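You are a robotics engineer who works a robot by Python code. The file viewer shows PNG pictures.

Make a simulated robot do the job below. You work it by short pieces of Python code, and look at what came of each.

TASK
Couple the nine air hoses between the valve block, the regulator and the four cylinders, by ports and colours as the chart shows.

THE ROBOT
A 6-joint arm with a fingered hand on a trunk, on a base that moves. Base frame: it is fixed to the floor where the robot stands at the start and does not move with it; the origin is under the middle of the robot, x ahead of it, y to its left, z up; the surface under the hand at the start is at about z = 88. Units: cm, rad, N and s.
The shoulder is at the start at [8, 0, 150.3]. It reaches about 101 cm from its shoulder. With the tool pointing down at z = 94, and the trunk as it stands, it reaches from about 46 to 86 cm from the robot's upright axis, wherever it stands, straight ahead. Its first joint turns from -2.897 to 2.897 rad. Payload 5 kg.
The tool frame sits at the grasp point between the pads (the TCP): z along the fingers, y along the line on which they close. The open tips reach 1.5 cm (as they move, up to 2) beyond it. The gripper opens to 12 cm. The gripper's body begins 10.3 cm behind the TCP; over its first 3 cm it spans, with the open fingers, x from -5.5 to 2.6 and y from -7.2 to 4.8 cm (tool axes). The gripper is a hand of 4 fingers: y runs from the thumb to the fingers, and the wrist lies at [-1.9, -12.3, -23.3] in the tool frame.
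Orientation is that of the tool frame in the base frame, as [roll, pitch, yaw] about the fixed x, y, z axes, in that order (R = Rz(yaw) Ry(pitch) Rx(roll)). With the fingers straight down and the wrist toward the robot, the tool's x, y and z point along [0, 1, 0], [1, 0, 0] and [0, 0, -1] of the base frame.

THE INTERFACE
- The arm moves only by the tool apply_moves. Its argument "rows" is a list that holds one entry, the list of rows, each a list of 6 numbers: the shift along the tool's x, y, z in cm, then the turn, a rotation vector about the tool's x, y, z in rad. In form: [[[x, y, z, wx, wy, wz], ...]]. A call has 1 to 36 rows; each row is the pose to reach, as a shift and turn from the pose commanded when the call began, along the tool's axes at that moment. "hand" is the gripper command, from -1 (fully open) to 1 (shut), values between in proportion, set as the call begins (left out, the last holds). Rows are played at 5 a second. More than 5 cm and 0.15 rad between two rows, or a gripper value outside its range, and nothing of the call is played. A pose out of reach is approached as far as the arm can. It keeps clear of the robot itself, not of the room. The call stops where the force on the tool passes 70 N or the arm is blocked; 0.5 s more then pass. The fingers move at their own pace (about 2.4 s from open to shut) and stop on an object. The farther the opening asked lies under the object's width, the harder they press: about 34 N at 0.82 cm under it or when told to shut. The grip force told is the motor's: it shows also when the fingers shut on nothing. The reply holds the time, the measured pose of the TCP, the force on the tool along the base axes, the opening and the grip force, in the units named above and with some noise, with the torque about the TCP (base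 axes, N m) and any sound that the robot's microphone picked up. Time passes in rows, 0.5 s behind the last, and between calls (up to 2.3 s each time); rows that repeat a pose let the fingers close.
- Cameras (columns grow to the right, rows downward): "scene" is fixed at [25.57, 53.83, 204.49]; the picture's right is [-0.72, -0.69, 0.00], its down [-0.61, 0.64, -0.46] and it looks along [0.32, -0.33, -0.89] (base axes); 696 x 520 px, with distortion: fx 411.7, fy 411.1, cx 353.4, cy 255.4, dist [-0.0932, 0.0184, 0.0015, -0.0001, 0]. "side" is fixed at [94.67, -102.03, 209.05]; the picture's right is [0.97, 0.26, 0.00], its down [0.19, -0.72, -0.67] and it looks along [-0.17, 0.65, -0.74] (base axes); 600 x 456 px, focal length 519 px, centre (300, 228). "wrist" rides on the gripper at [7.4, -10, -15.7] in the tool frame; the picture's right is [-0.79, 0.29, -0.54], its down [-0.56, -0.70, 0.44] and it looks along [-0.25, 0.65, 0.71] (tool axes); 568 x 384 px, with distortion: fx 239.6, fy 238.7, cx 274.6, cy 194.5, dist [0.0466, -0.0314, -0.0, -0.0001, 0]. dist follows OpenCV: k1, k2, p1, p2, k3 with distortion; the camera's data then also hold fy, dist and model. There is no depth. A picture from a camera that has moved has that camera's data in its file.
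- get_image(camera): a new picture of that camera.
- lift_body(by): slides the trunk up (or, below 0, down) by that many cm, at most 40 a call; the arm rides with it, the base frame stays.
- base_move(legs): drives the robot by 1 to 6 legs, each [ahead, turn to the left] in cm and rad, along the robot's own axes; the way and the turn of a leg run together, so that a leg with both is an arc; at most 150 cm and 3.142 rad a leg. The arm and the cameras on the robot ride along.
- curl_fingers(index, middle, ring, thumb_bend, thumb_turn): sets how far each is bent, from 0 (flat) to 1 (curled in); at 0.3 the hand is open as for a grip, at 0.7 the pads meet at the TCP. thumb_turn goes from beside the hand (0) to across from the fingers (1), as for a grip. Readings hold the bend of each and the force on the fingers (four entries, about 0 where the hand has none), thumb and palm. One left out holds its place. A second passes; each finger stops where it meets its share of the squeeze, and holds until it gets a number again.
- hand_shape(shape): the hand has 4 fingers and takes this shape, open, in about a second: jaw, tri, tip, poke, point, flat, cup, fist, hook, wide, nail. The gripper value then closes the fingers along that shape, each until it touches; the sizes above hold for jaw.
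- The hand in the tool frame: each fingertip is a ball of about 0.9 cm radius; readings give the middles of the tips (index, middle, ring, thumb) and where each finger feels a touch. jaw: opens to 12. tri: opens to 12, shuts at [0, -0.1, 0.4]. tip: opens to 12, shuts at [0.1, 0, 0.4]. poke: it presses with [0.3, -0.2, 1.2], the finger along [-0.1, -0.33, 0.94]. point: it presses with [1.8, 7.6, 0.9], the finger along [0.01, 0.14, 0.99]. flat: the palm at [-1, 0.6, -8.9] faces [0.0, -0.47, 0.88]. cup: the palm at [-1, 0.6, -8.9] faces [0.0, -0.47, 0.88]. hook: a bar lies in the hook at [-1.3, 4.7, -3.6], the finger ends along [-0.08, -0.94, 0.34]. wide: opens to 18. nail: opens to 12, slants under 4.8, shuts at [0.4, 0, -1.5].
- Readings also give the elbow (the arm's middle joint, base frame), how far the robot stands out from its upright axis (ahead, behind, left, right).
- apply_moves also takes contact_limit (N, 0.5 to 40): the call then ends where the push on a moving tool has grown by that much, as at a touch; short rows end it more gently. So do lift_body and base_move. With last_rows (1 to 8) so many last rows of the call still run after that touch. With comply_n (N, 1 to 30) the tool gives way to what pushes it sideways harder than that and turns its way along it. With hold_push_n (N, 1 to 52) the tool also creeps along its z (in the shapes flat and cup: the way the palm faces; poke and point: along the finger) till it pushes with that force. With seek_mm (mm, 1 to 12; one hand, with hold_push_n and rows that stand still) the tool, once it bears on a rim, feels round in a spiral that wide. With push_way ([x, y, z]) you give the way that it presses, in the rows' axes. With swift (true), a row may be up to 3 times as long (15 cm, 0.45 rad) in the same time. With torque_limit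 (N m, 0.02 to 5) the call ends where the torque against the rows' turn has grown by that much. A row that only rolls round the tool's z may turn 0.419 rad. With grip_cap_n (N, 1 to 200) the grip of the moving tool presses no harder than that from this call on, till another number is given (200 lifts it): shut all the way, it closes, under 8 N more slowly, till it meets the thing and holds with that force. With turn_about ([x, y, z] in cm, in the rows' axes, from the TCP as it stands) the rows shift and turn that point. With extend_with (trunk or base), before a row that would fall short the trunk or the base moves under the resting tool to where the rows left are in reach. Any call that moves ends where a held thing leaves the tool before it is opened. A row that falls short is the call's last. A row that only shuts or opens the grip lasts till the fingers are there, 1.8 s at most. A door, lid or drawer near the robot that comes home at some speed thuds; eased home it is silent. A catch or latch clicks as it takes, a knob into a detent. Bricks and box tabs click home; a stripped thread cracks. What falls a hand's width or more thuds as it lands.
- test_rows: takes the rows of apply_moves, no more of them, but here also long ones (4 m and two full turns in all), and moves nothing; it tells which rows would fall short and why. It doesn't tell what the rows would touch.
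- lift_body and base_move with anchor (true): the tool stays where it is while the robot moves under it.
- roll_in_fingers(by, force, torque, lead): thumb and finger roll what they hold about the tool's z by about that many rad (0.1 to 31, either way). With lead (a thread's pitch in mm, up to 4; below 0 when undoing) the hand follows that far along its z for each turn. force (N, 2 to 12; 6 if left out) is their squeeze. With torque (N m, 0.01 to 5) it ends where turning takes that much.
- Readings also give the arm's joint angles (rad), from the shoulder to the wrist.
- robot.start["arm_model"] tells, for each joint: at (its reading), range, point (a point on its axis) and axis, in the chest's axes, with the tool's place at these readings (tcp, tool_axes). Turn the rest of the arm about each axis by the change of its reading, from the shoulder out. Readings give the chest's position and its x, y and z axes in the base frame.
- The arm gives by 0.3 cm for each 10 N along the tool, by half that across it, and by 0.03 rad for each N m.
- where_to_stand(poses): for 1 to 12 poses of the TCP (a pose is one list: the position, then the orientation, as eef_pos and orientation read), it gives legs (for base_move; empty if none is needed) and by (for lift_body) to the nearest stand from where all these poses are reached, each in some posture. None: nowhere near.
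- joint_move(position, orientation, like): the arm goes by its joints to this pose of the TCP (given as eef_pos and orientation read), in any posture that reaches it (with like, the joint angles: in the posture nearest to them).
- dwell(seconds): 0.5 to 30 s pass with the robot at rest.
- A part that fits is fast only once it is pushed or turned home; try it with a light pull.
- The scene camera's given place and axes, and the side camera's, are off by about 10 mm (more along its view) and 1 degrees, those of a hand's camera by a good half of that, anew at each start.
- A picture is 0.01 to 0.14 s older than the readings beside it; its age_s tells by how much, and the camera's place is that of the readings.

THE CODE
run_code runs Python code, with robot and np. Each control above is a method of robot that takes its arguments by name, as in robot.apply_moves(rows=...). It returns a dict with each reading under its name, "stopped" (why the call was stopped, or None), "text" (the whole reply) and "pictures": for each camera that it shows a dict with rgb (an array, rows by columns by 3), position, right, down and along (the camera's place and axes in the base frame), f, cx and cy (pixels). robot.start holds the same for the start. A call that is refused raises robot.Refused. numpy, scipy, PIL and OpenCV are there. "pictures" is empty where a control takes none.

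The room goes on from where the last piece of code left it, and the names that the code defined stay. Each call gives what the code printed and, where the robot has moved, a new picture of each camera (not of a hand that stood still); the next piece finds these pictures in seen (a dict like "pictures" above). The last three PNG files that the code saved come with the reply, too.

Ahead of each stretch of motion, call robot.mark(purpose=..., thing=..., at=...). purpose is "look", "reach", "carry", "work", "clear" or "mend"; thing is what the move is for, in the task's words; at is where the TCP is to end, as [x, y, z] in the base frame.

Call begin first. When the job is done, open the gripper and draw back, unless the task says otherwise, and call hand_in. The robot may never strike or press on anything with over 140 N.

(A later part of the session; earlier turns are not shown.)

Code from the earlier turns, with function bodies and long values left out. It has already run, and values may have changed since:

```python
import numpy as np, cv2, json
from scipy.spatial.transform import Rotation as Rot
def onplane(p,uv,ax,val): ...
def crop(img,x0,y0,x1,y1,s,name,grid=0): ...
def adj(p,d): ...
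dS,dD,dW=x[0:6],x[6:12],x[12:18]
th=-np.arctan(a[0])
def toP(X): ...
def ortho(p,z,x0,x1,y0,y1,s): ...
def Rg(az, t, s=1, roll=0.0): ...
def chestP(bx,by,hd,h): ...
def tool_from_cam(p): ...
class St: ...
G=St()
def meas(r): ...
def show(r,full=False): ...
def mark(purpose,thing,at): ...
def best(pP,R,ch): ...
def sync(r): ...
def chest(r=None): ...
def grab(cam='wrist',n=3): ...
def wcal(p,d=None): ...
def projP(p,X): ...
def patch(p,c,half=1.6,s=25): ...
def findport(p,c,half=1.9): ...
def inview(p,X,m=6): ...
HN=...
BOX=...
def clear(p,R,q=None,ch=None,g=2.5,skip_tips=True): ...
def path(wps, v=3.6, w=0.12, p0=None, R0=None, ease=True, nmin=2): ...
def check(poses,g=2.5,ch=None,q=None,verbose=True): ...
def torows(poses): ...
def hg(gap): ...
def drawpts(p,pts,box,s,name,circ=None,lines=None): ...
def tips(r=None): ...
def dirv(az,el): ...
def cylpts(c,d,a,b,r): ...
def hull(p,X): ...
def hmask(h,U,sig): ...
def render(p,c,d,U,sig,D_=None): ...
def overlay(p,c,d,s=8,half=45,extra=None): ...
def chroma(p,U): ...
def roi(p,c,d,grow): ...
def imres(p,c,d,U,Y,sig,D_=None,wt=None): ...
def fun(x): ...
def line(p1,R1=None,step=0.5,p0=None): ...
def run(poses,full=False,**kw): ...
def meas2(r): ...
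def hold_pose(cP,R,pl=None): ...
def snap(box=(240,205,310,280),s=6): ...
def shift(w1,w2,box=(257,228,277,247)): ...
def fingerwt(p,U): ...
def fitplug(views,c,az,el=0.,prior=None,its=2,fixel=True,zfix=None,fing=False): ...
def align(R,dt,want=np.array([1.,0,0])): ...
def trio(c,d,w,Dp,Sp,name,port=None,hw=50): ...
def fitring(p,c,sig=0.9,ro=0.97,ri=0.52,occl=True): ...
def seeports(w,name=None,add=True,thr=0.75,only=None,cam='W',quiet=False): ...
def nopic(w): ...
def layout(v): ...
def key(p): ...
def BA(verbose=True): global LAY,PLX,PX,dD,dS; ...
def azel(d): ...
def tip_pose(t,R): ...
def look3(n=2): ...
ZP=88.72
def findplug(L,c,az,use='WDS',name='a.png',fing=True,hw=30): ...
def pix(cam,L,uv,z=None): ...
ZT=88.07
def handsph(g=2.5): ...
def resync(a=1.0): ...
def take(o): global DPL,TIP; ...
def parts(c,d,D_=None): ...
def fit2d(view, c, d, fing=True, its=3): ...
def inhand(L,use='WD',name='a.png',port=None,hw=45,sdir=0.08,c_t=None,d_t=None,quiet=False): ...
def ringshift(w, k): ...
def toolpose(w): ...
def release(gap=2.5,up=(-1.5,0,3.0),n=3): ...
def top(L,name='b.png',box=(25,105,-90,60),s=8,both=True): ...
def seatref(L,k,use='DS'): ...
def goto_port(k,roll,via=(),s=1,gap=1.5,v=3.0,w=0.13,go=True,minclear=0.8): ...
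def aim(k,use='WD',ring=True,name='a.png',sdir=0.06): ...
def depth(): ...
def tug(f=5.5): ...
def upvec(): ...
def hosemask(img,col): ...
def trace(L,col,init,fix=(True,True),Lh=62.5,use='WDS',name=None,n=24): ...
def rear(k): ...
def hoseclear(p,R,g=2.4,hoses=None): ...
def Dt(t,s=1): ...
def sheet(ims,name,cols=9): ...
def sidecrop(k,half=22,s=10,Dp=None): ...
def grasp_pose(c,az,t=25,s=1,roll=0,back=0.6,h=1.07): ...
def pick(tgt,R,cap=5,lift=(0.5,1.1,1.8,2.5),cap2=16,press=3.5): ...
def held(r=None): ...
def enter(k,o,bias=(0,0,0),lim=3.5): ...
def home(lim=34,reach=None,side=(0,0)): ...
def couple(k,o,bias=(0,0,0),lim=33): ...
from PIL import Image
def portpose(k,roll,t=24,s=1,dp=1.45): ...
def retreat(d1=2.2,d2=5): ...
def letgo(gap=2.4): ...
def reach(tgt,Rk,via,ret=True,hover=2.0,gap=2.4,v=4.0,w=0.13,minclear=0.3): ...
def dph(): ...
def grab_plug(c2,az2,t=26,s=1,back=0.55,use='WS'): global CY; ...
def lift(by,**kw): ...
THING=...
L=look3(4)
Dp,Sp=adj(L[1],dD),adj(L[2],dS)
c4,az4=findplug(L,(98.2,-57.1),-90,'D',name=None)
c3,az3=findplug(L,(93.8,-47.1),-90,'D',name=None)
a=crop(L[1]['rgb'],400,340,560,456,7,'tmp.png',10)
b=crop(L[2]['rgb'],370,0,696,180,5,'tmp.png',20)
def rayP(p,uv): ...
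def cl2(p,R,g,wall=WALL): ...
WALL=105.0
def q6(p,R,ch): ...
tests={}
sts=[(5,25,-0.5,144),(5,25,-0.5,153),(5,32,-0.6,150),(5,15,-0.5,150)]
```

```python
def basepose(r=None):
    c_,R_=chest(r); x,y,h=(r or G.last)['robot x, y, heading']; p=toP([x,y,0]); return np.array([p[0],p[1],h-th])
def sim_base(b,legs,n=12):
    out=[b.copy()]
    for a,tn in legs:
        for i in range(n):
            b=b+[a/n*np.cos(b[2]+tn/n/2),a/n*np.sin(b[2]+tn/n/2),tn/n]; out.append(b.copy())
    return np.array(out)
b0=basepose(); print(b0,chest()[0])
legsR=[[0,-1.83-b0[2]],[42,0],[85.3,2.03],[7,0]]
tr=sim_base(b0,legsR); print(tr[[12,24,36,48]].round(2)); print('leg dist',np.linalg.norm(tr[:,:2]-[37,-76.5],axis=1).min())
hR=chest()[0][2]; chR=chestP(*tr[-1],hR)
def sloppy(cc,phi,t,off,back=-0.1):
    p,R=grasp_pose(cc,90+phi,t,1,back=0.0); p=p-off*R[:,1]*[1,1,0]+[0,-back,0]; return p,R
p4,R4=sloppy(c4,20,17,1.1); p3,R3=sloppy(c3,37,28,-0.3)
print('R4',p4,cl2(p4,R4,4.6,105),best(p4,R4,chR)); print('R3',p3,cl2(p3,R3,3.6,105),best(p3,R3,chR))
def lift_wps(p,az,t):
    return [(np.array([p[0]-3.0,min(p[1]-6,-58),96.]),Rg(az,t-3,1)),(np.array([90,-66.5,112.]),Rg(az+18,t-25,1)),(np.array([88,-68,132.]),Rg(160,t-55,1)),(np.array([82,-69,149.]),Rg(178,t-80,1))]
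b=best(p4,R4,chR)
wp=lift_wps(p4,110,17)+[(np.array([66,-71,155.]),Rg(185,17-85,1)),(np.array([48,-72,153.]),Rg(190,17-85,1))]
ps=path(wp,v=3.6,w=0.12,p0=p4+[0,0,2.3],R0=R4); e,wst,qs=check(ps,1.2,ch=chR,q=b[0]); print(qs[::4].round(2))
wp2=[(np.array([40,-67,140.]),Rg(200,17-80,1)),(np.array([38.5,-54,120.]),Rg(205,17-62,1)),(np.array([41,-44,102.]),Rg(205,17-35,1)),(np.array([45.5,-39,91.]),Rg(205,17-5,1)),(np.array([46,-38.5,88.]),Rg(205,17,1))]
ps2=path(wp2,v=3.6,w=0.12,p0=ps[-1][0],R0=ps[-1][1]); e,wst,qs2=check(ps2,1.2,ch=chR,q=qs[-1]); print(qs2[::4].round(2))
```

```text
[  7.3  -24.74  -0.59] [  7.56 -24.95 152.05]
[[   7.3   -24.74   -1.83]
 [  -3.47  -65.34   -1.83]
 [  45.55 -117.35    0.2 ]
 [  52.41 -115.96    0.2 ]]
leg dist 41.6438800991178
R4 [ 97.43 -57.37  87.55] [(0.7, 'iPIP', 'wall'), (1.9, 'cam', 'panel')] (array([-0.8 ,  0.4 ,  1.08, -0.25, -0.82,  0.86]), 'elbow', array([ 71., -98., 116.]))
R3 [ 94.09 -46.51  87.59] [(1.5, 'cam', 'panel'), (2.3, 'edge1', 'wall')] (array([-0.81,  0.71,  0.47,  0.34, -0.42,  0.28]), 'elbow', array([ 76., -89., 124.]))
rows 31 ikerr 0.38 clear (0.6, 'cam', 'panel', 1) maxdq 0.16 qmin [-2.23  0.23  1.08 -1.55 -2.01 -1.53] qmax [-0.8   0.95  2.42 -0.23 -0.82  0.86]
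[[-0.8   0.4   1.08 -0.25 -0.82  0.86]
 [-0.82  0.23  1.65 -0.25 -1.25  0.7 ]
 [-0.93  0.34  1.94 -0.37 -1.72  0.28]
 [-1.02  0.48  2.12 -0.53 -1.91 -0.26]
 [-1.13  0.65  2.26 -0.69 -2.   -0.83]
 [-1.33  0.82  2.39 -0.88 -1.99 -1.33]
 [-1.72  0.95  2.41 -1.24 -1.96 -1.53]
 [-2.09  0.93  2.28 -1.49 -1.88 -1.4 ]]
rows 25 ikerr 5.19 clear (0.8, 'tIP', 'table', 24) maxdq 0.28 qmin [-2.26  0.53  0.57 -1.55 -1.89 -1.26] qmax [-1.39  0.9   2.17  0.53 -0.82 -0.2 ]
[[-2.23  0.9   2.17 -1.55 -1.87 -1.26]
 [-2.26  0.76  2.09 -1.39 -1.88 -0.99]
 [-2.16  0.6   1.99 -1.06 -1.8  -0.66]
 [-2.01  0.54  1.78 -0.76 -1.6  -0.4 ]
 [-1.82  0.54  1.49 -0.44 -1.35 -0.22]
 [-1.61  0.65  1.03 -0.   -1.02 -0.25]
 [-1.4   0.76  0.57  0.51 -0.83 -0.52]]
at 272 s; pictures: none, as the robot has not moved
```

```python
def lift_wps(p,az,t):
    return [(np.array([p[0]-0.6,min(p[1]-7,-58),95.]),Rg(az,t-2,1)),(np.array([91,-66,111.]),Rg(az+20,t-22,1)),(np.array([88,-67,131.]),Rg(172,t-55,1)),(np.array([82,-67.5,148.]),Rg(195,t-82,1))]
wp=lift_wps(p4,110,17)+[(np.array([66,-70,154.]),Rg(200,17-88,1)),(np.array([48,-72,152.]),Rg(200,17-88,1))]
wp2=[(np.array([40,-68,139.]),Rg(200,17-80,1)),(np.array([38.5,-56,119.]),Rg(195,17-62,1)),(np.array([40.5,-46.5,102.]),Rg(185,17-35,1)),(np.array([44.5,-42.5,91.]),Rg(177,17-5,1)),(np.array([45,-42,88.]),Rg(175,17,1))]
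ps=path(wp+wp2,v=3.6,w=0.12,p0=p4+[0,0,2.3],R0=R4); e,wst,qs=check(ps,1.2,ch=chR,q=b[0]); print(qs[::4].round(2))
b3=best(p3,R3,chR)
ps3=path(lift_wps(p3,127,28)+[(np.array([66,-66,159.5]),Rg(205,28-95,1))],v=3.6,w=0.12,p0=p3+[0,0,2.3],R0=R3); e,wst,qs3=check(ps3,1.2,ch=chR,q=b3[0]); print(qs3[::4].round(2))
# travel pose: chosen in the frame of stand R, carried back to the present stand
def carry_pose(p,R,ba,bb):
    Z=Rot.from_euler('z',bb[2]-ba[2]).as_matrix(); return Z@(p-np.r_[ba[:2],0])+np.r_[bb[:2],0],Z@R
pT,RT=np.array([86.,-88,120.]),Rg(105,17,1)
pA,RA=carry_pose(pT,RT,tr[-1],b0); print('travel pose here',pA,best(pA,RA,chest()))
for b_ in tr[::4]:
    p,R=carry_pose(pT,RT,tr[-1],b_); print(p[:2].round(0),clear(p,R)[0],end=' | ')
```

```text
rows 55 ikerr 3.72 clear (0.8, 'tIP', 'table', 54) maxdq 0.15 qmin [-2.29  0.24  0.65 -1.43 -2.01 -1.64] qmax [-0.75  0.91  2.56  0.17 -0.62  0.86]
[[-0.8   0.4   1.08 -0.25 -0.82  0.86]
 [-0.75  0.24  1.61 -0.19 -1.19  0.64]
 [-0.88  0.33  1.92 -0.29 -1.65  0.27]
 [-0.96  0.43  2.11 -0.37 -1.82 -0.22]
 [-1.02  0.55  2.25 -0.4  -1.95 -0.73]
 [-1.13  0.72  2.44 -0.46 -2.01 -1.18]
 [-1.43  0.88  2.56 -0.72 -2.01 -1.53]
 [-1.91  0.89  2.51 -1.17 -1.95 -1.62]
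 [-2.26  0.83  2.29 -1.43 -1.84 -1.34]
 [-2.27  0.66  2.1  -1.3  -1.85 -0.89]
 [-2.14  0.56  1.89 -1.04 -1.78 -0.47]
 [-1.99  0.55  1.6  -0.79 -1.6  -0.12]
 [-1.81  0.59  1.27 -0.51 -1.32  0.2 ]
 [-1.6   0.59  1.   -0.11 -0.94  0.3 ]]
rows 28 ikerr 11.87 clear (1.0, 'cam', 'panel', 2) maxdq 0.31 qmin [-1.64  0.26  0.47 -0.85 -2.01 -1.62] qmax [-0.69  1.11  2.48  0.34 -0.42  0.38]
[[-0.81  0.71  0.47  0.34 -0.42  0.28]
 [-0.72  0.33  1.32  0.22 -0.91  0.37]
 [-0.69  0.27  1.81  0.17 -1.41  0.12]
 [-0.78  0.41  2.08  0.03 -1.81 -0.18]
 [-0.93  0.62  2.23 -0.19 -2.01 -0.62]
 [-1.07  0.83  2.41 -0.32 -2.01 -1.08]
 [-1.34  1.04  2.48 -0.6  -2.01 -1.47]
 [-1.64  1.11  2.41 -0.85 -2.01 -1.62]]
travel pose here [ 50.8 -28.9 120. ] None
[ 51. -29.] 24.3 | [ 45. -46.] 30.3 | [ 34. -60.] 32.8 | [ 17. -67.] 35.6 | [ 14. -81.] 37.2 | [ 10. -94.] 40.3 | [   7. -108.] 47.3 | [  33. -120.] 48.8 | [  62. -113.] 37.5 | [ 79. -89.] 17.8 | [ 81. -89.] 15.7 | [ 84. -88.] 13.6 | [ 86. -88.] 11.7 |
at 272 s; pictures: none, as the robot has not moved
```

```python
def lift_wps(p,az,t):
    return [(np.array([p[0]-0.6,min(p[1]-7,-58),95.]),Rg(az,t-2,1)),(np.array([91,-66,111.]),Rg(az+20,min(t-25,-5),1)),(np.array([88,-67,131.]),Rg(172,-52,1)),(np.array([82,-67,148.]),Rg(192,-86,1))]
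wp=lift_wps(p4,110,17)+[(np.array([66,-69,154.]),Rg(195,-95,1)),(np.array([48,-72,152.]),Rg(195,-90,1))]
wp2=[(np.array([40,-68,139.]),Rg(198,-72,1)),(np.array([38.5,-56,119.]),Rg(195,-46,1)),(np.array([40.5,-46.5,102.]),Rg(185,-18,1)),(np.array([44.5,-42.5,91.]),Rg(177,12,1)),(np.array([45,-42,88.]),Rg(175,17,1))]
ps=path(wp+wp2,v=3.6,w=0.12,p0=p4+[0,0,2.3],R0=R4); e,wst,qs=check(ps,1.2,ch=chR,q=b[0]); print(qs[::4].round(2))
ps3=path(lift_wps(p3,127,28)+[(np.array([70,-64,159.5]),Rg(200,-98,1))],v=3.6,w=0.12,p0=p3+[0,0,2.3],R0=R3); e,wst,qs3=check(ps3,1.2,ch=chR,q=b3[0]); print(qs3[::4].round(2))
for pT,RT in ((np.array([88.,-84,112.]),Rg(110,17,1)),(np.array([88.,-78,112.]),Rg(110,17,1)),(np.array([84.,-76,116.]),Rg(110,20,1))):
    pA,RA=carry_pose(pT,RT,tr[-1],b0); print('travel pose here',pA,best(pA,RA,chest()),min(clear(*carry_pose(pT,RT,tr[-1],b_))[0] for b_ in tr))
```

```text
rows 56 ikerr 0.01 clear (0.8, 'tIP', 'table', 55) maxdq 0.15 qmin [-2.32  0.24  0.65 -1.57 -1.77 -1.6 ] qmax [-0.75  0.67  2.55  0.17 -0.62  0.86]
[[-0.8   0.4   1.08 -0.25 -0.82  0.86]
 [-0.76  0.24  1.61 -0.2  -1.2   0.64]
 [-0.9   0.34  1.91 -0.34 -1.67  0.26]
 [-1.02  0.4   2.08 -0.52 -1.76 -0.21]
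 [-1.11  0.44  2.23 -0.61 -1.75 -0.71]
 [-1.23  0.49  2.41 -0.68 -1.66 -1.16]
 [-1.41  0.54  2.55 -0.74 -1.55 -1.52]
 [-1.85  0.58  2.52 -1.14 -1.49 -1.58]
 [-2.22  0.64  2.32 -1.52 -1.54 -1.39]
 [-2.32  0.64  2.08 -1.5  -1.72 -1.01]
 [-2.21  0.56  1.91 -1.21 -1.77 -0.59]
 [-2.04  0.55  1.67 -0.89 -1.65 -0.23]
 [-1.86  0.58  1.36 -0.59 -1.41  0.12]
 [-1.65  0.59  1.08 -0.23 -1.05  0.3 ]
 [-1.5   0.66  0.65  0.17 -0.62  0.21]]
rows 30 ikerr 0.02 clear (1.0, 'cam', 'panel', 2) maxdq 0.31 qmin [-1.62  0.26  0.47 -0.82 -1.77 -1.69] qmax [-0.71  0.72  2.54  0.34 -0.42  0.38]
[[-0.81  0.71  0.47  0.34 -0.42  0.28]
 [-0.72  0.34  1.32  0.22 -0.91  0.37]
 [-0.74  0.27  1.81  0.05 -1.4   0.14]
 [-0.89  0.36  2.06 -0.21 -1.72 -0.2 ]
 [-1.05  0.42  2.2  -0.49 -1.77 -0.61]
 [-1.19  0.46  2.36 -0.67 -1.69 -1.03]
 [-1.31  0.5   2.52 -0.66 -1.54 -1.44]
 [-1.55  0.68  2.51 -0.78 -1.52 -1.66]]
travel pose here [ 55.05 -27.5  112.  ] (array([-0.56, -0.09,  2.49, -0.03, -1.7 ,  0.5 ]), 'elbow', array([ 15., -29., 111.])) 7.3
travel pose here [ 59.31 -23.28 112.  ] (array([-0.71,  0.02,  2.38, -0.12, -1.7 ,  0.6 ]), 'elbow', array([ 19., -29., 111.])) 5.8
travel pose here [ 57.91 -19.03 116.  ] (array([-0.82,  0.06,  2.46, -0.17, -1.82,  0.69]), 'elbow', array([ 20., -28., 112.])) 9.7
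at 272 s; pictures: none, as the robot has not moved
```

```python
def drive(legs,**kw):
    r=robot.base_move(legs=[[float(a),float(t)] for a,t in legs],**kw); G.last=r; sync(r); show(r); print('base',basepose().round(2)); return r
pT,RT=np.array([85.,-76,116.]),Rg(110,20,1)
pA,RA=carry_pose(pT,RT,tr[-1],b0)
ps=path(retreat()+[(pA,RA)],v=3.6,w=0.13); e,wst,qs=check(ps)
trr=robot.test_rows(rows=[torows(ps)])['text']; print(trr)
if 'every row' in trr:
    r=letgo()
    ps=path(retreat()+[(pA,RA)],v=3.6,w=0.13)
    mark('clear',THING,pA); r=run(ps,hand=hg(4.6)); print(r['fingertips'])
    THING='red hose behind the panel'
    mark('reach',THING,pT); r=drive(legsR)
```

```text
rows 12 ikerr 0.0 clear (1.7, 'iDIP', 'cylHT', 0) maxdq 0.14 qmin [-0.97  0.08  1.56 -0.67 -1.81  0.67] qmax [-0.79  0.44  2.45 -0.15 -1.76  1.97]
every row is in reach
fingertips at the last pose, as now bent (base frame): [[62.9, -2.0, 117.5], [61.0, -5.2, 122.1], [60.5, -7.4, 122.2], [60.4, -2.2, 117.6]]
t 273.2 stop None P [ 76.11 -19.35 106.14] dp [0.11 0.1  0.06] dR [-0. -0. -0.] F [-0.3 -0.6  0.7] gap 2.4 gf 0.1 q [-0.97, 0.438, 0.0, 1.553, -0.665, -1.756, 1.972]
   > mean force: [-0.39, 0.15, 2.05]
   > joints allow a turn about the tool's z of: [0.524, -4.363]
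t 276.0 stop None P [ 58.82 -19.57 116.01] dp [0.2  0.17 0.01] dR [-0.01 -0.   -0.01] F [ 0.1 -0.8 -0.2] gap 4.7 gf 0.0 q [-0.805, 0.079, 0.0, 2.445, -0.162, -1.81, 0.677]
   > joints allow a turn about the tool's z of: [0.349, -1.92]
[[0.25, 3.27, -1.43], [-1.27, -0.4, -5.62], [-3.32, -0.93, -6.64], [0.19, -3.26, -1.54]]
t 289.4 stop None P [ 84.61 -74.37 116.  ] dp [0. 0. 0.] dR [0. 0. 0.] F [-0.4  0.3 -0.4] gap 4.7 gf 0.1 q [-0.805, 0.077, 0.0, 2.445, -0.161, -1.81, 0.681]
   > cut short: leg 3
base [  53.24 -115.48    0.22]
at 289 s; pictures: scene, wrist, side
```

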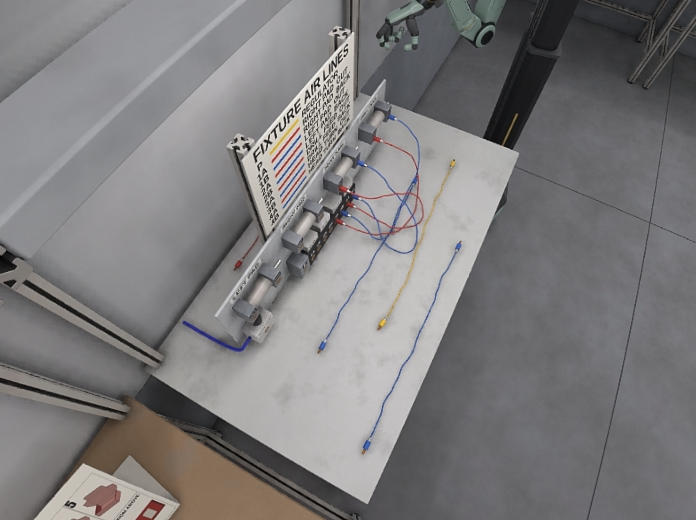

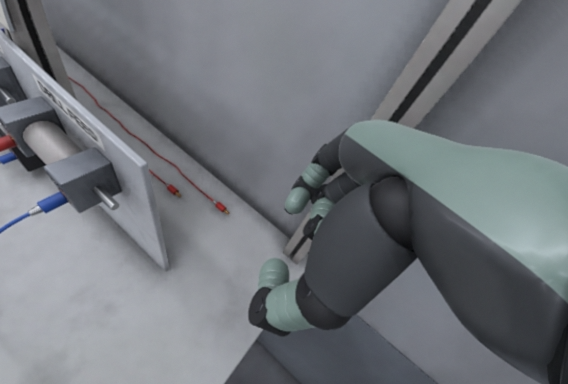

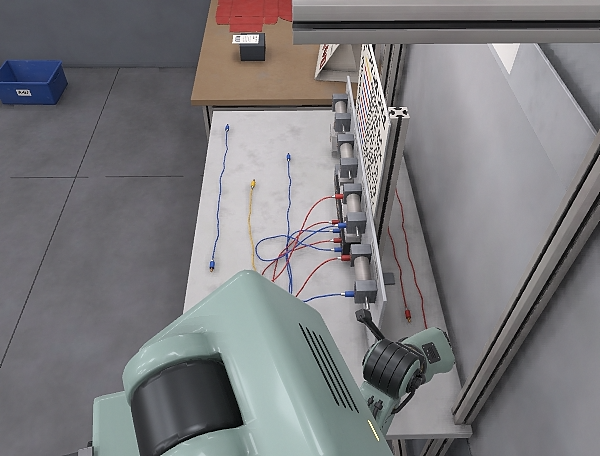

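```python
print(G.last['text'])
L=look3(4)
c4w,a4w=findplug(L,c4,az4,'W',name='a.png'); c3w,a3w=findplug(L,c3,az3,'WD',name=None)
w=wcal(L[0]); im=cv2.resize(w['rgb'],None,fx=3,fy=3,interpolation=cv2.INTER_CUBIC)
def box_edges(im,p,b,s,col=(0,255,0)):
    xs,ys,zs=b[0:2],b[2:4],b[4:6]
    for a_,b_ in [((x,y,zs[0]),(x,y,zs[1])) for x in xs for y in ys]+[((x,ys[0],z),(x,ys[1],z)) for x in xs for z in zs]+[((xs[0],y,z),(xs[1],y,z)) for y in ys for z in zs]:
        X=np.linspace(a_,b_,30); X=X[[inview(p,x_,-20) for x_ in X]]
        if len(X)>1: cv2.polylines(im,[np.int32((projP(p,X)+0.5)*s)],False,col,1)
for k in ('panel','postR'): box_edges(im,w,BOX[k],3)
box_edges(im,w,(32.4,104,-79.5,50,ZT,ZT),3,(255,255,0))
Image.fromarray(im).save('b.png')
```

```text
t: 289.4
eef_pos: [102.42, -46.91, 116.0]
orientation: [3.138, -0.346, 2.228]
wrist_force: [-0.5, 0.2, -0.4]
moment: [0.01, -0.03, -0.02]
finger_gap: 4.7
finger_force: 0.1
shape: nail
bend: [0.64, 0.93, 0.95, 0.44, 1.0]
finger forces: [0.1, 0.0, 0.0, 0.0, 0.0, 0.1]
fingertips: [[0.25, 3.27, -1.43], [-1.27, -0.4, -5.62], [-3.32, -0.93, -6.64], [0.19, -3.26, -1.54]]
joint angles: [-0.805, 0.077, 0.0, 2.445, -0.161, -1.81, 0.681]
elbow: [93.12, -84.14, 111.67]
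trunk travel left (down, up): [-80.0, 4.0]
robot x, y, heading: [84.19, -95.3, 0.512]
stands out: [47.4, 29.6, 34.4, 33.8]
chest position: [84.03, -94.94, 152.03]
chest axes: [[0.8717, 0.49, 0.0014], [-0.49, 0.8717, 0.0], [-0.0013, -0.0007, 1.0]]
cut short: leg 3
W [ 98.17 -56.85] -89.3 | all [ 98.17 -56.85] -89.3
W [ 93.77 -46.79] -89.6 | D [ 94.06 -47.06] -89.9 | all [ 93.85 -46.84] -87.4
at 289 s; pictures: a.png, b.png
```

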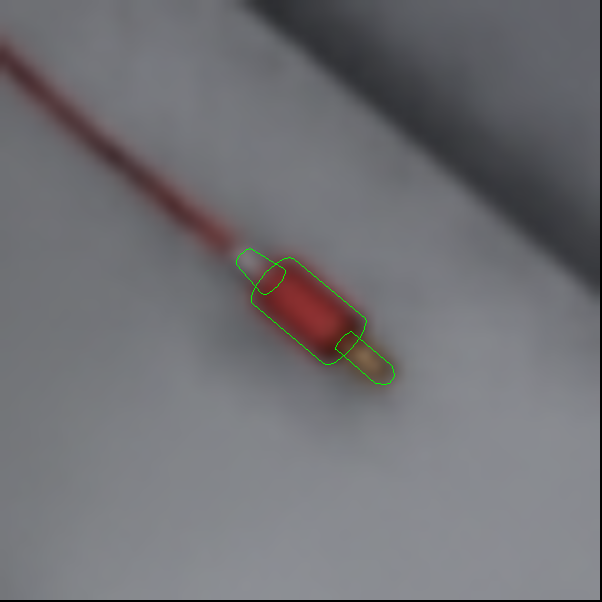

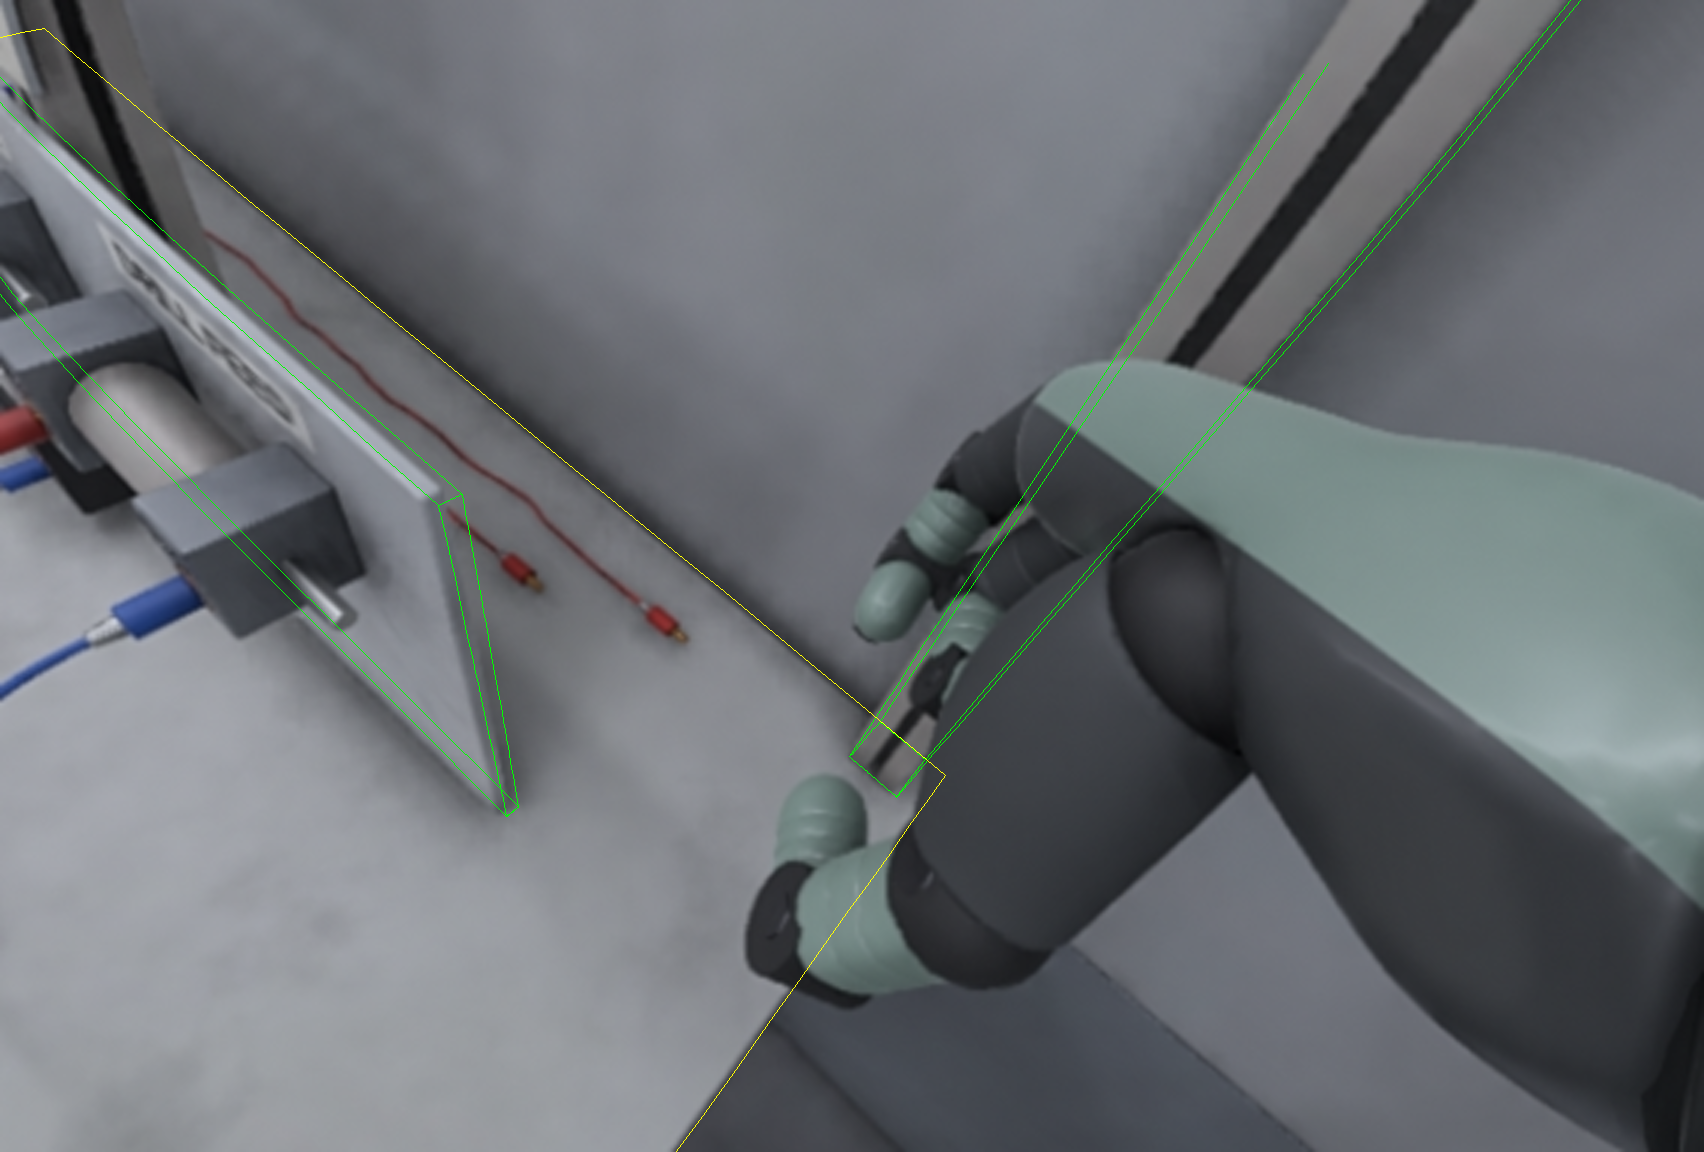

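```python
BOX['wall']=(104.8,110,-400,200,0,250)
c4=np.r_[0.7*c4w[:2]+0.3*c4[:2],ZP]
p4,R4=sloppy(c4,20,17,1.1)
hov=p4+[-0.9,-0.5,2.3]
ps=path([(np.array([93.5,-65,101.]),R4),(hov,R4)],v=3.2,w=0.12); e,wst,qs=check(ps,4.7)
print([cl2(p,R,4.7,104.8)[0] for p,R in ps])
trr=robot.test_rows(rows=[torows(ps+[(p4,R4)])])['text']; print(trr)
if 'every row' in trr and wst[0]>0.8:
    mark('reach',THING,p4); r=run(ps)
    L=look3(3); c4b,a4b=findplug(L,c4,-90,'W')
    Dp=adj(L[1],dD); pm,Rm=meas(G.last); u=projP(Dp,[pm])[0]; x0,y0=int(u[0])-70,int(u[1])-50; s=7
    im=cv2.resize(Dp['rgb'][y0:y0+140,x0:x0+140],None,fx=s,fy=s,interpolation=cv2.INTER_CUBIC)
    H=handsph(4.7); C=H[:,:3]@Rm.T+pm
    for c_,rr in zip(C,H[:,3]):
        uv=projP(Dp,[c_])[0]; cv2.circle(im,tuple(np.int32((uv-[x0,y0]+0.5)*s)),int(rr*519/np.linalg.norm(c_-toP(Dp['position']))*s),(0,255,0),1)
    Image.fromarray(im).save('b.png')
```

```text
rows 13 ikerr 0.02 clear (0.4, 'cam', 'panel', 10) maxdq 0.13 qmin [-0.81  0.07  1.26 -0.24 -1.81  0.68] qmax [-0.76  0.33  2.44 -0.15 -0.92  0.85]
[(7.6, 'iPIP', 'post'), (6.6, 'edge1', 'post'), (5.1, 'edge1', 'post'), (3.7, 'edge1', 'post'), (2.4, 'edge1', 'post'), (1.4, 'edge1', 'post'), (1.5, 'edge1', 'post'), (2.6, 'edge1', 'post'), (1.7, 'cam', 'panel'), (0.6, 'cam', 'panel'), (0.4, 'cam', 'panel'), (0.7, 'cam', 'panel'), (0.8, 'cam', 'panel')]
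every row is in reach
fingertips at the last pose, as now bent (base frame): [[112.3, -24.8, 88.9], [111.0, -29.2, 92.5], [112.0, -31.3, 92.9], [107.1, -28.9, 89.1]]
at 289 s; pictures: scene, wrist, side
```

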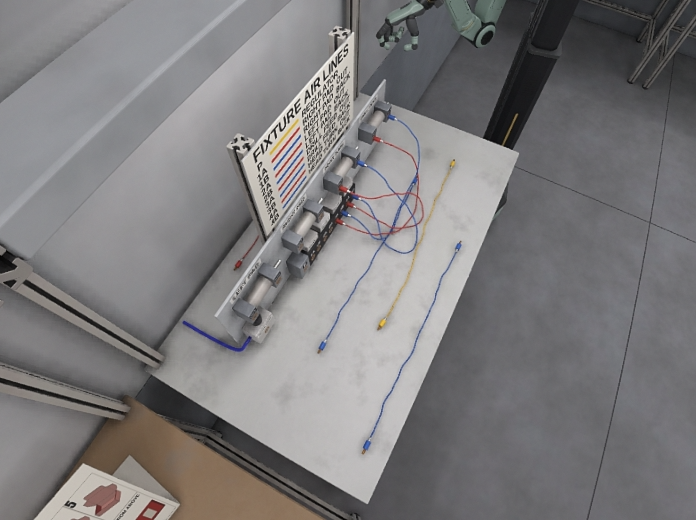

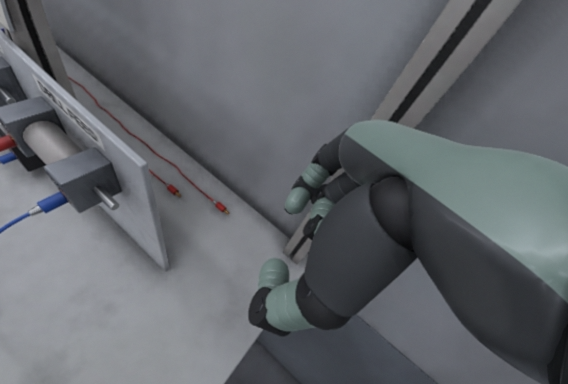

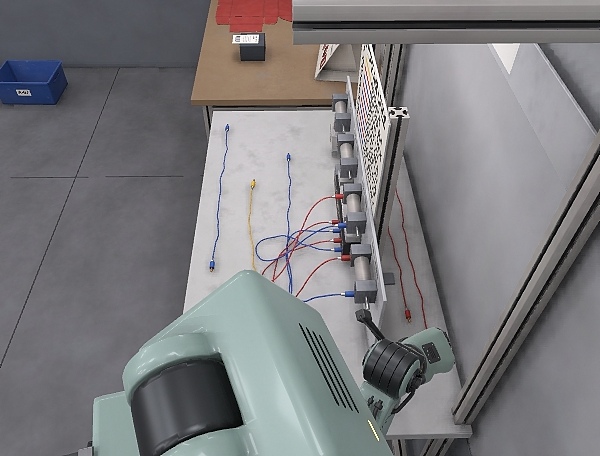

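```python
for phi in (20,24,28,32):
    print(phi,[ (t,)+tuple(x[0] for x in sorted(cl2(*sloppy(c4,phi,t,1.1),4.7,104.8),key=lambda x:x[2])) for t in (8,12,17,22)])
p4,R4=sloppy(c4,25,15,1.1); hov=p4+[-0.5,-0.3,2.3]
ps=path([(np.array([90,-66,107.]),None),(np.array([95.5,-60.5,100.]),R4),(hov,R4)],v=3.2,w=0.12); e,wst,qs=check(ps,4.7)
print([cl2(p,R,4.7,104.8)[0] for p,R in ps+[(p4,R4)]])
```

```text
20 [(8, 0.8, 0.8), (12, 1.2, 0.7), (17, 1.7, 0.7), (22, 2.2, 0.6)]
24 [(8, 0.8, 0.9), (12, 1.3, 0.9), (17, 1.8, 0.8), (22, 2.4, 0.7)]
28 [(8, 0.9, 1.0), (12, 1.4, 0.8), (17, 2.0, 0.5), (22, 2.0, 0.2)]
32 [(8, 1.0, 0.7), (12, 1.5, 0.4), (17, 2.1, 0.1), (22, 0.8, -0.2)]
rows 13 ikerr 0.01 clear (0.6, 'cam', 'panel', 9) maxdq 0.12 qmin [-0.81  0.08  1.24 -0.18 -1.81  0.64] qmax [-0.77  0.35  2.44 -0.14 -0.92  0.71]
[(7.9, 'iPIP', 'post'), (7.2, 'edge1', 'post'), (6.0, 'edge1', 'post'), (4.7, 'edge1', 'post'), (3.8, 'edge1', 'post'), (3.6, 'edge1', 'post'), (4.2, 'edge2', 'post'), (3.3, 'iPIP', 'wall'), (1.1, 'cam', 'panel'), (0.6, 'cam', 'panel'), (1.0, 'cam', 'panel'), (1.1, 'cam', 'panel'), (1.1, 'cam', 'panel'), (0.8, 'iPIP', 'wall')]
at 289 s; pictures: none, as the robot has not moved
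```

```python
p4,R4=sloppy(c4,24,20,1.1); hov=p4+[-0.5,-0.4,2.3]
ps=path([(np.array([89.5,-66.5,107.]),None),(np.array([95.6,-61.3,99.5]),R4),(hov,R4)],v=3.2,w=0.12); e,wst,qs=check(ps,4.7)
print([cl2(p,R,4.7,104.8)[0] for p,R in ps+[(p4,R4)]])
def dview(L,g,name='b.png',s=7):
    Dp=adj(L[1],dD); pm,Rm=meas(G.last); u=projP(Dp,[pm])[0]; x0,y0=int(u[0])-80,int(u[1])-55
    im=cv2.resize(Dp['rgb'][y0:y0+130,x0:x0+140],None,fx=s,fy=s,interpolation=cv2.INTER_CUBIC)
    H=handsph(g); C=H[:,:3]@Rm.T+pm
    for c_,rr in zip(C,H[:,3]):
        uv=projP(Dp,[c_])[0]; cv2.circle(im,tuple(int(v) for v in (uv-[x0,y0]+0.5)*s),int(rr*519/np.linalg.norm(c_-toP(Dp['position']))*s),(0,255,0),1)
    Image.fromarray(im).save(name)
if wst[0]>0.95 and e<0.2:
    mark('reach',THING,p4); r=run(ps)
    L=look3(3); c4b,a4b=findplug(L,c4,-90,'W'); dview(L,4.7)
```

```text
rows 13 ikerr 0.02 clear (1.2, 'iPIP', 'wall', 11) maxdq 0.12 qmin [-0.81  0.08  1.26 -0.16 -1.81  0.65] qmax [-0.73  0.32  2.44 -0.08 -0.86  0.71]
[(7.9, 'iPIP', 'post'), (7.3, 'edge1', 'post'), (6.2, 'edge1', 'post'), (4.9, 'edge1', 'post'), (3.7, 'edge1', 'post'), (3.0, 'edge1', 'post'), (3.2, 'edge1', 'post'), (2.8, 'edge2', 'post'), (2.1, 'iPIP', 'wall'), (1.7, 'iPIP', 'wall'), (1.3, 'iPIP', 'wall'), (1.2, 'iPIP', 'wall'), (1.2, 'iPIP', 'wall'), (0.7, 'iPIP', 'wall')]
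t 292.3 stop None P [ 96.74 -57.59  89.76] dp [ 0.03 -0.02 -0.1 ] dR [-0.  0.  0.] F [0.3 0.3 0.8] gap 4.7 gf 0.1 q [-0.754, 0.325, 0.0, 1.253, -0.11, -0.864, 0.712]
   > joints allow a turn about the tool's z of: [1.396, -1.571]
W [ 98.25 -56.96] -90.1 | all [ 98.25 -56.96] -90.1
at 292 s; pictures: scene, wrist, side, a.png, b.png
```

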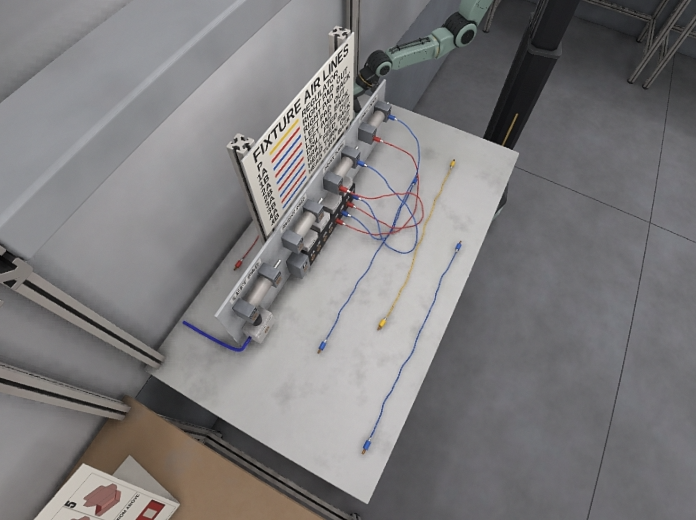

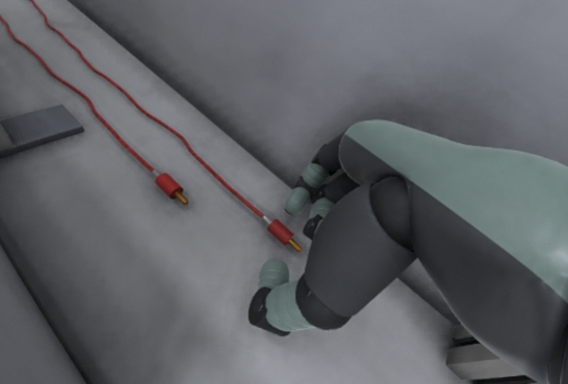

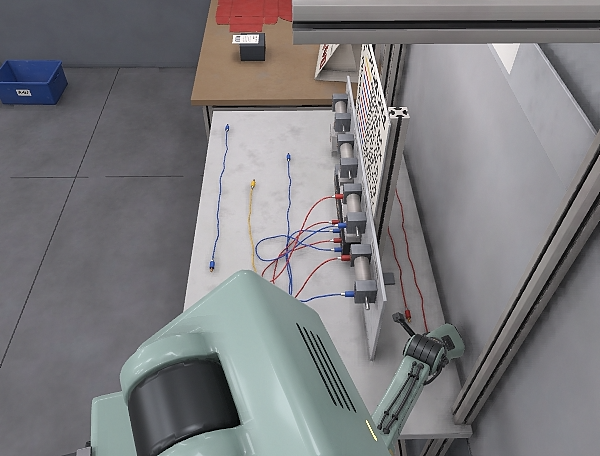

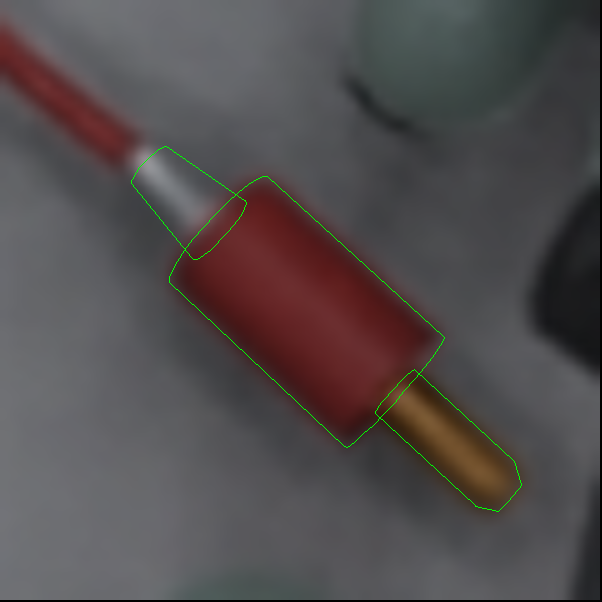

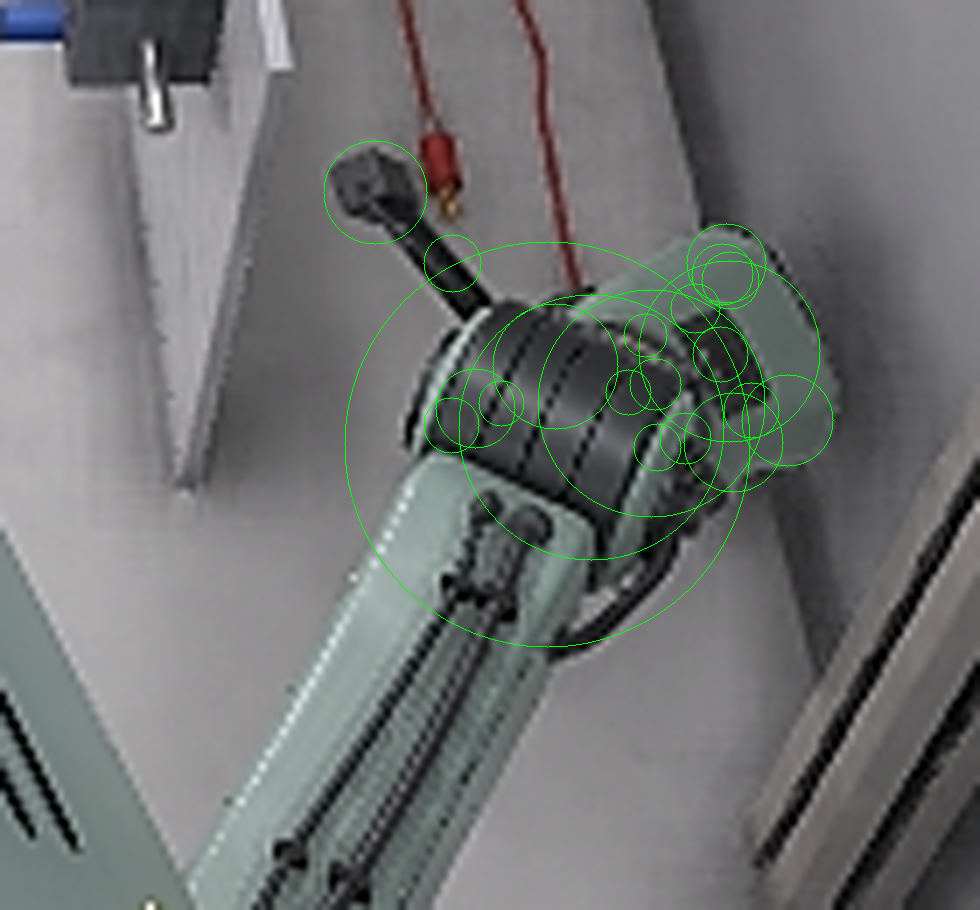

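```python
p4,R4=sloppy(c4b,24,20,1.05); p4=p4-0.8*dph()
H=handsph(4.7); C=H[:,:3]@R4.T+p4; print({HN[i]:round(104.8-C[i,0]-H[i,3],1) for i in np.argsort(-(C[:,0]+H[:,3]))[:4]})
def pick2(tgt,R,via=(),n=9,press=3.5):
    down=[float(v) for v in R.T@np.array([0,0,-1.])]
    r=run(path(list(via)+[(tgt+[0,0,0.3],R)],v=0.6),contact_limit=4)
    if r['stopped']: print('TOUCH ON THE WAY',r.get('touch')); return None
    r=run([(tgt+[0,0,0.15],R)]*5,hold_push_n=press,push_way=down); G.R=R; print('   tips',tips()[[0,3]].ravel())
    if abs(tips()[[0,3],2].mean()-ZT-1.05)>0.3: print('NOT ON THE TABLE'); return None
    r=run([(G.p.copy(),R)]*n,hand=1.0,grip_cap_n=5,hold_push_n=press,push_way=down); G.R=R
    if r['finger_gap']>1.3 or r['finger_gap']<0.3: print('GAP?'); return None
    r=run([(G.p+[-0.1*h,-0.2*h,h],R) for h in (0.5,1.1,1.8,2.5)],hand=1.0,grip_cap_n=16); resync(1.0); G.R=R
    print('   finger forces',r['finger forces'],'tips',r['fingertips'][0],r['fingertips'][3]); return r
r=pick2(p4,R4,via=[(p4+[0,0,1.6],R4)])
w_,a=snap((225,180,335,290),7)
```

```text
{'iPIP': np.float64(0.7), 'edge1': np.float64(0.7), 'rPIP': np.float64(1.0), 'palm': np.float64(1.6)}
t 293.8 stop None P [ 97.31 -57.04  87.85] dp [ 0.1   0.13 -0.01] dR [-0.  0.  0.] F [ 0.3  0.6 -1. ] gap 4.7 gf 0.0 q [-0.75, 0.349, 0.0, 1.157, -0.117, -0.794, 0.719]
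   > joints allow a turn about the tool's z of: [1.222, -1.396]
t 295.0 stop None P [ 97.39 -57.09  87.5 ] dp [0. 0. 0.] dR [0. 0. 0.] F [-0.4 -0.1  3.4] gap 4.62 gf 0.0 q [-0.75, 0.353, 0.0, 1.14, -0.12, -0.775, 0.724]
   > mean force: [0.57, 0.44, 2.58]
   > touch: [[-0.3, 2.72, -0.67], -, -, [-0.22, -2.8, -0.61]]
   > joints allow a turn about the tool's z of: [1.222, -1.396]
   tips [100.43 -56.07  88.94  94.55 -58.75  89.  ]
t 297.3 stop None P [ 97.26 -57.07  87.44] dp [0. 0. 0.] dR [0. 0. 0.] F [-0.4  0.7  5.1] gap 1.02 gf 5.2 q [-0.75, 0.353, 0.0, 1.136, -0.12, -0.777, 0.724]
   > mean force: [-0.38, -0.48, 2.86]
   > touch: [[0.68, 0.56, -1.28], -, -, [-0.02, -1.15, -1.26]]
   > joints allow a turn about the tool's z of: [1.222, -1.396]
t 298.8 stop None P [ 96.96 -57.66  89.59] dp [-0.05 -0.1  -0.35] dR [-0. -0.  0.] F [-0.6 -0.9  0.5] gap 0.6 gf 7.4 q [-0.749, 0.325, 0.0, 1.248, -0.11, -0.859, 0.709]
   > touch: [[0.51, 0.38, -1.15], -, -, [0.04, -1.0, -1.49]]
   > joints allow a turn about the tool's z of: [1.396, -1.571]
   finger forces [5.6, 0.1, 0.0, 0.0, 5.9, 0.0] tips [0.49, 0.93, -1.42] [0.27, -1.81, -1.72]
at 299 s; pictures: scene, wrist, side, tmp.png
```

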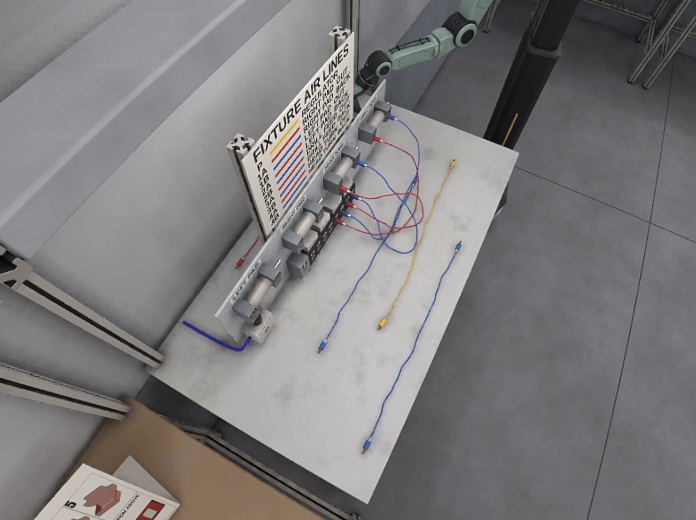

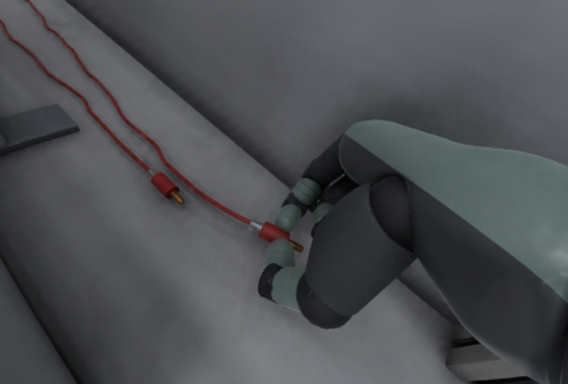

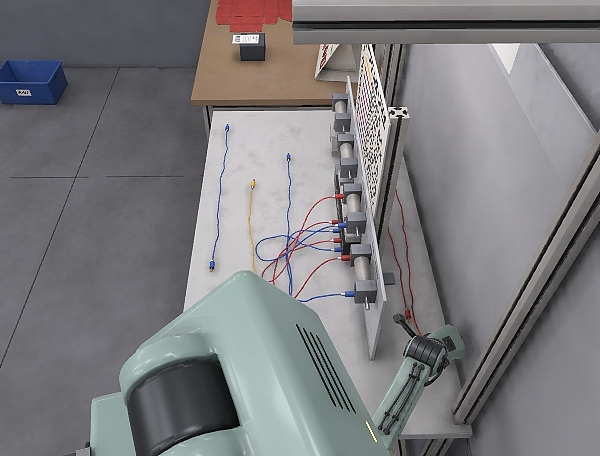

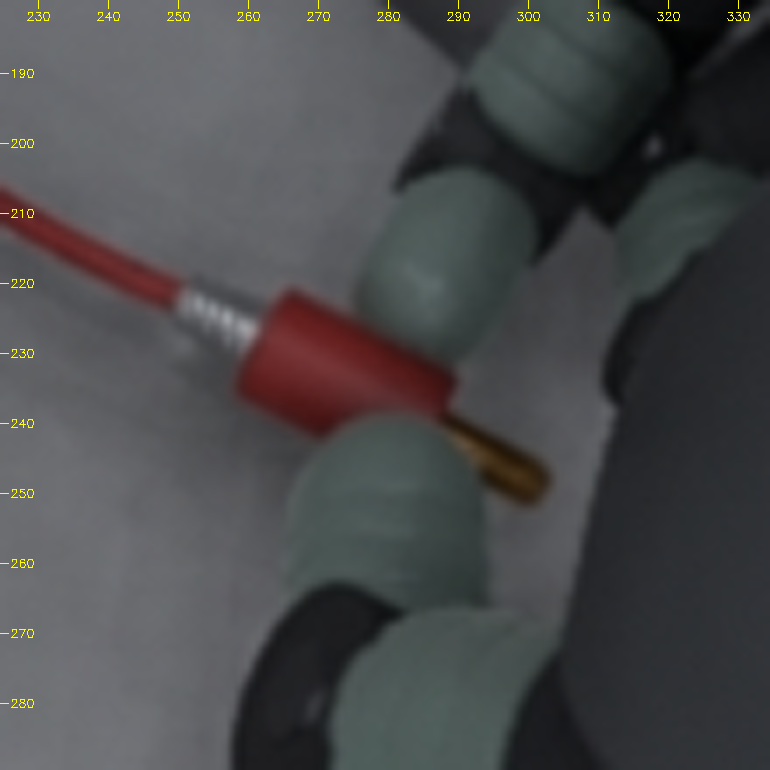

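```python
THING='red hose (1A to RIGHT PAD OUT)'
wp=[(np.array([96.6,-59.5,96.]),Rg(116,17,1)),(np.array([96.3,-61.5,111.]),Rg(132,-5,1)),(np.array([96.5,-63,131.]),Rg(168,-50,1)),(np.array([96,-65.5,149.]),Rg(188,-84,1)),(np.array([89,-68,156.5]),Rg(194,-92,1))]
ps=path(wp,v=3.6,w=0.12); e,wst,qs=check(ps,1.2); print([cl2(p,R,1.2,104.8)[0][0] for p,R in ps])
wpb=[(np.array([68,-69,155.]),Rg(195,-95,1)),(np.array([48,-71,152.]),Rg(195,-90,1))]+wp2
psb=path(wpb,v=3.6,w=0.12,p0=ps[-1][0],R0=ps[-1][1]); check(psb,1.2,q=qs[-1])
trr=robot.test_rows(rows=[torows(ps)])['text']; print(trr)
print(robot.test_rows(rows=[torows((ps+psb)[2::2])])['text'])
if 'every row' in trr and wst[0]>0.9:
    mark('carry',THING,ps[-1][0]); r=run(ps); print(r['finger forces'])
    w_,a=snap((225,180,335,290),7)
```

```text
rows 26 ikerr 0.0 clear (1.1, 'edge1', 'wall', 0) maxdq 0.13 qmin [-1.06  0.29  1.25 -0.54 -1.68 -1.64] qmax [-0.74  0.7   2.57 -0.1  -0.86  0.71]
[1.1, 1.2, 1.4, 1.6, 1.9, 2.2, 2.5, 3.0, 3.5, 4.1, 4.7, 5.3, 6.0, 6.7, 7.5, 8.2, 8.1, 7.7, 7.2, 6.7, 6.2, 5.7, 6.3, 8.0, 9.7, 10.5]
rows 36 ikerr 2.61 clear (0.8, 'tIP', 'table', 35) maxdq 0.13 qmin [-2.32  0.54  0.73 -1.59 -1.79 -1.7 ] qmax [-1.06  0.7   2.57  0.14 -0.65  0.32]
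every row is in reach
fingertips at the last pose, as now bent (base frame): [[103.3, -39.3, 156.1], [99.2, -43.2, 157.5], [98.4, -43.9, 159.7], [104.4, -41.8, 156.3]]
would fall short: row 13, 14, 15, 16, 17, 18, 19, 20, 21, 22, 23, 24 (row 13: joint 3 at its end (1 is at the shoulder); short by 0.5 cm and 0.0 rad; another posture of the arm reaches the last pose; with extend_with the robot looks for a place from which the rows are in reach)
fingertips at the last pose, as now bent (base frame): [[54.8, -26.5, 90.9], [58.0, -27.1, 95.8], [60.4, -26.8, 96.1], [55.7, -29.2, 91.1]]
t 304.4 stop None P [ 89.14 -67.83 156.68] dp [0.14 0.17 0.18] dR [-0.    0.    0.01] F [-0.2  0.2 -0.5] gap 0.57 gf 15.2 q [-1.056, 0.709, 0.0, 2.559, -0.384, -1.665, -1.639]
   > touch: [[0.58, 0.3, -1.17], -, -, [0.19, -0.88, -1.46]]
   > joints allow a turn about the tool's z of: [0.0, -0.524]
[13.0, 0.1, 0.0, 0.0, 13.2, 0.1]
at 305 s; pictures: scene, wrist, side, tmp.png
```

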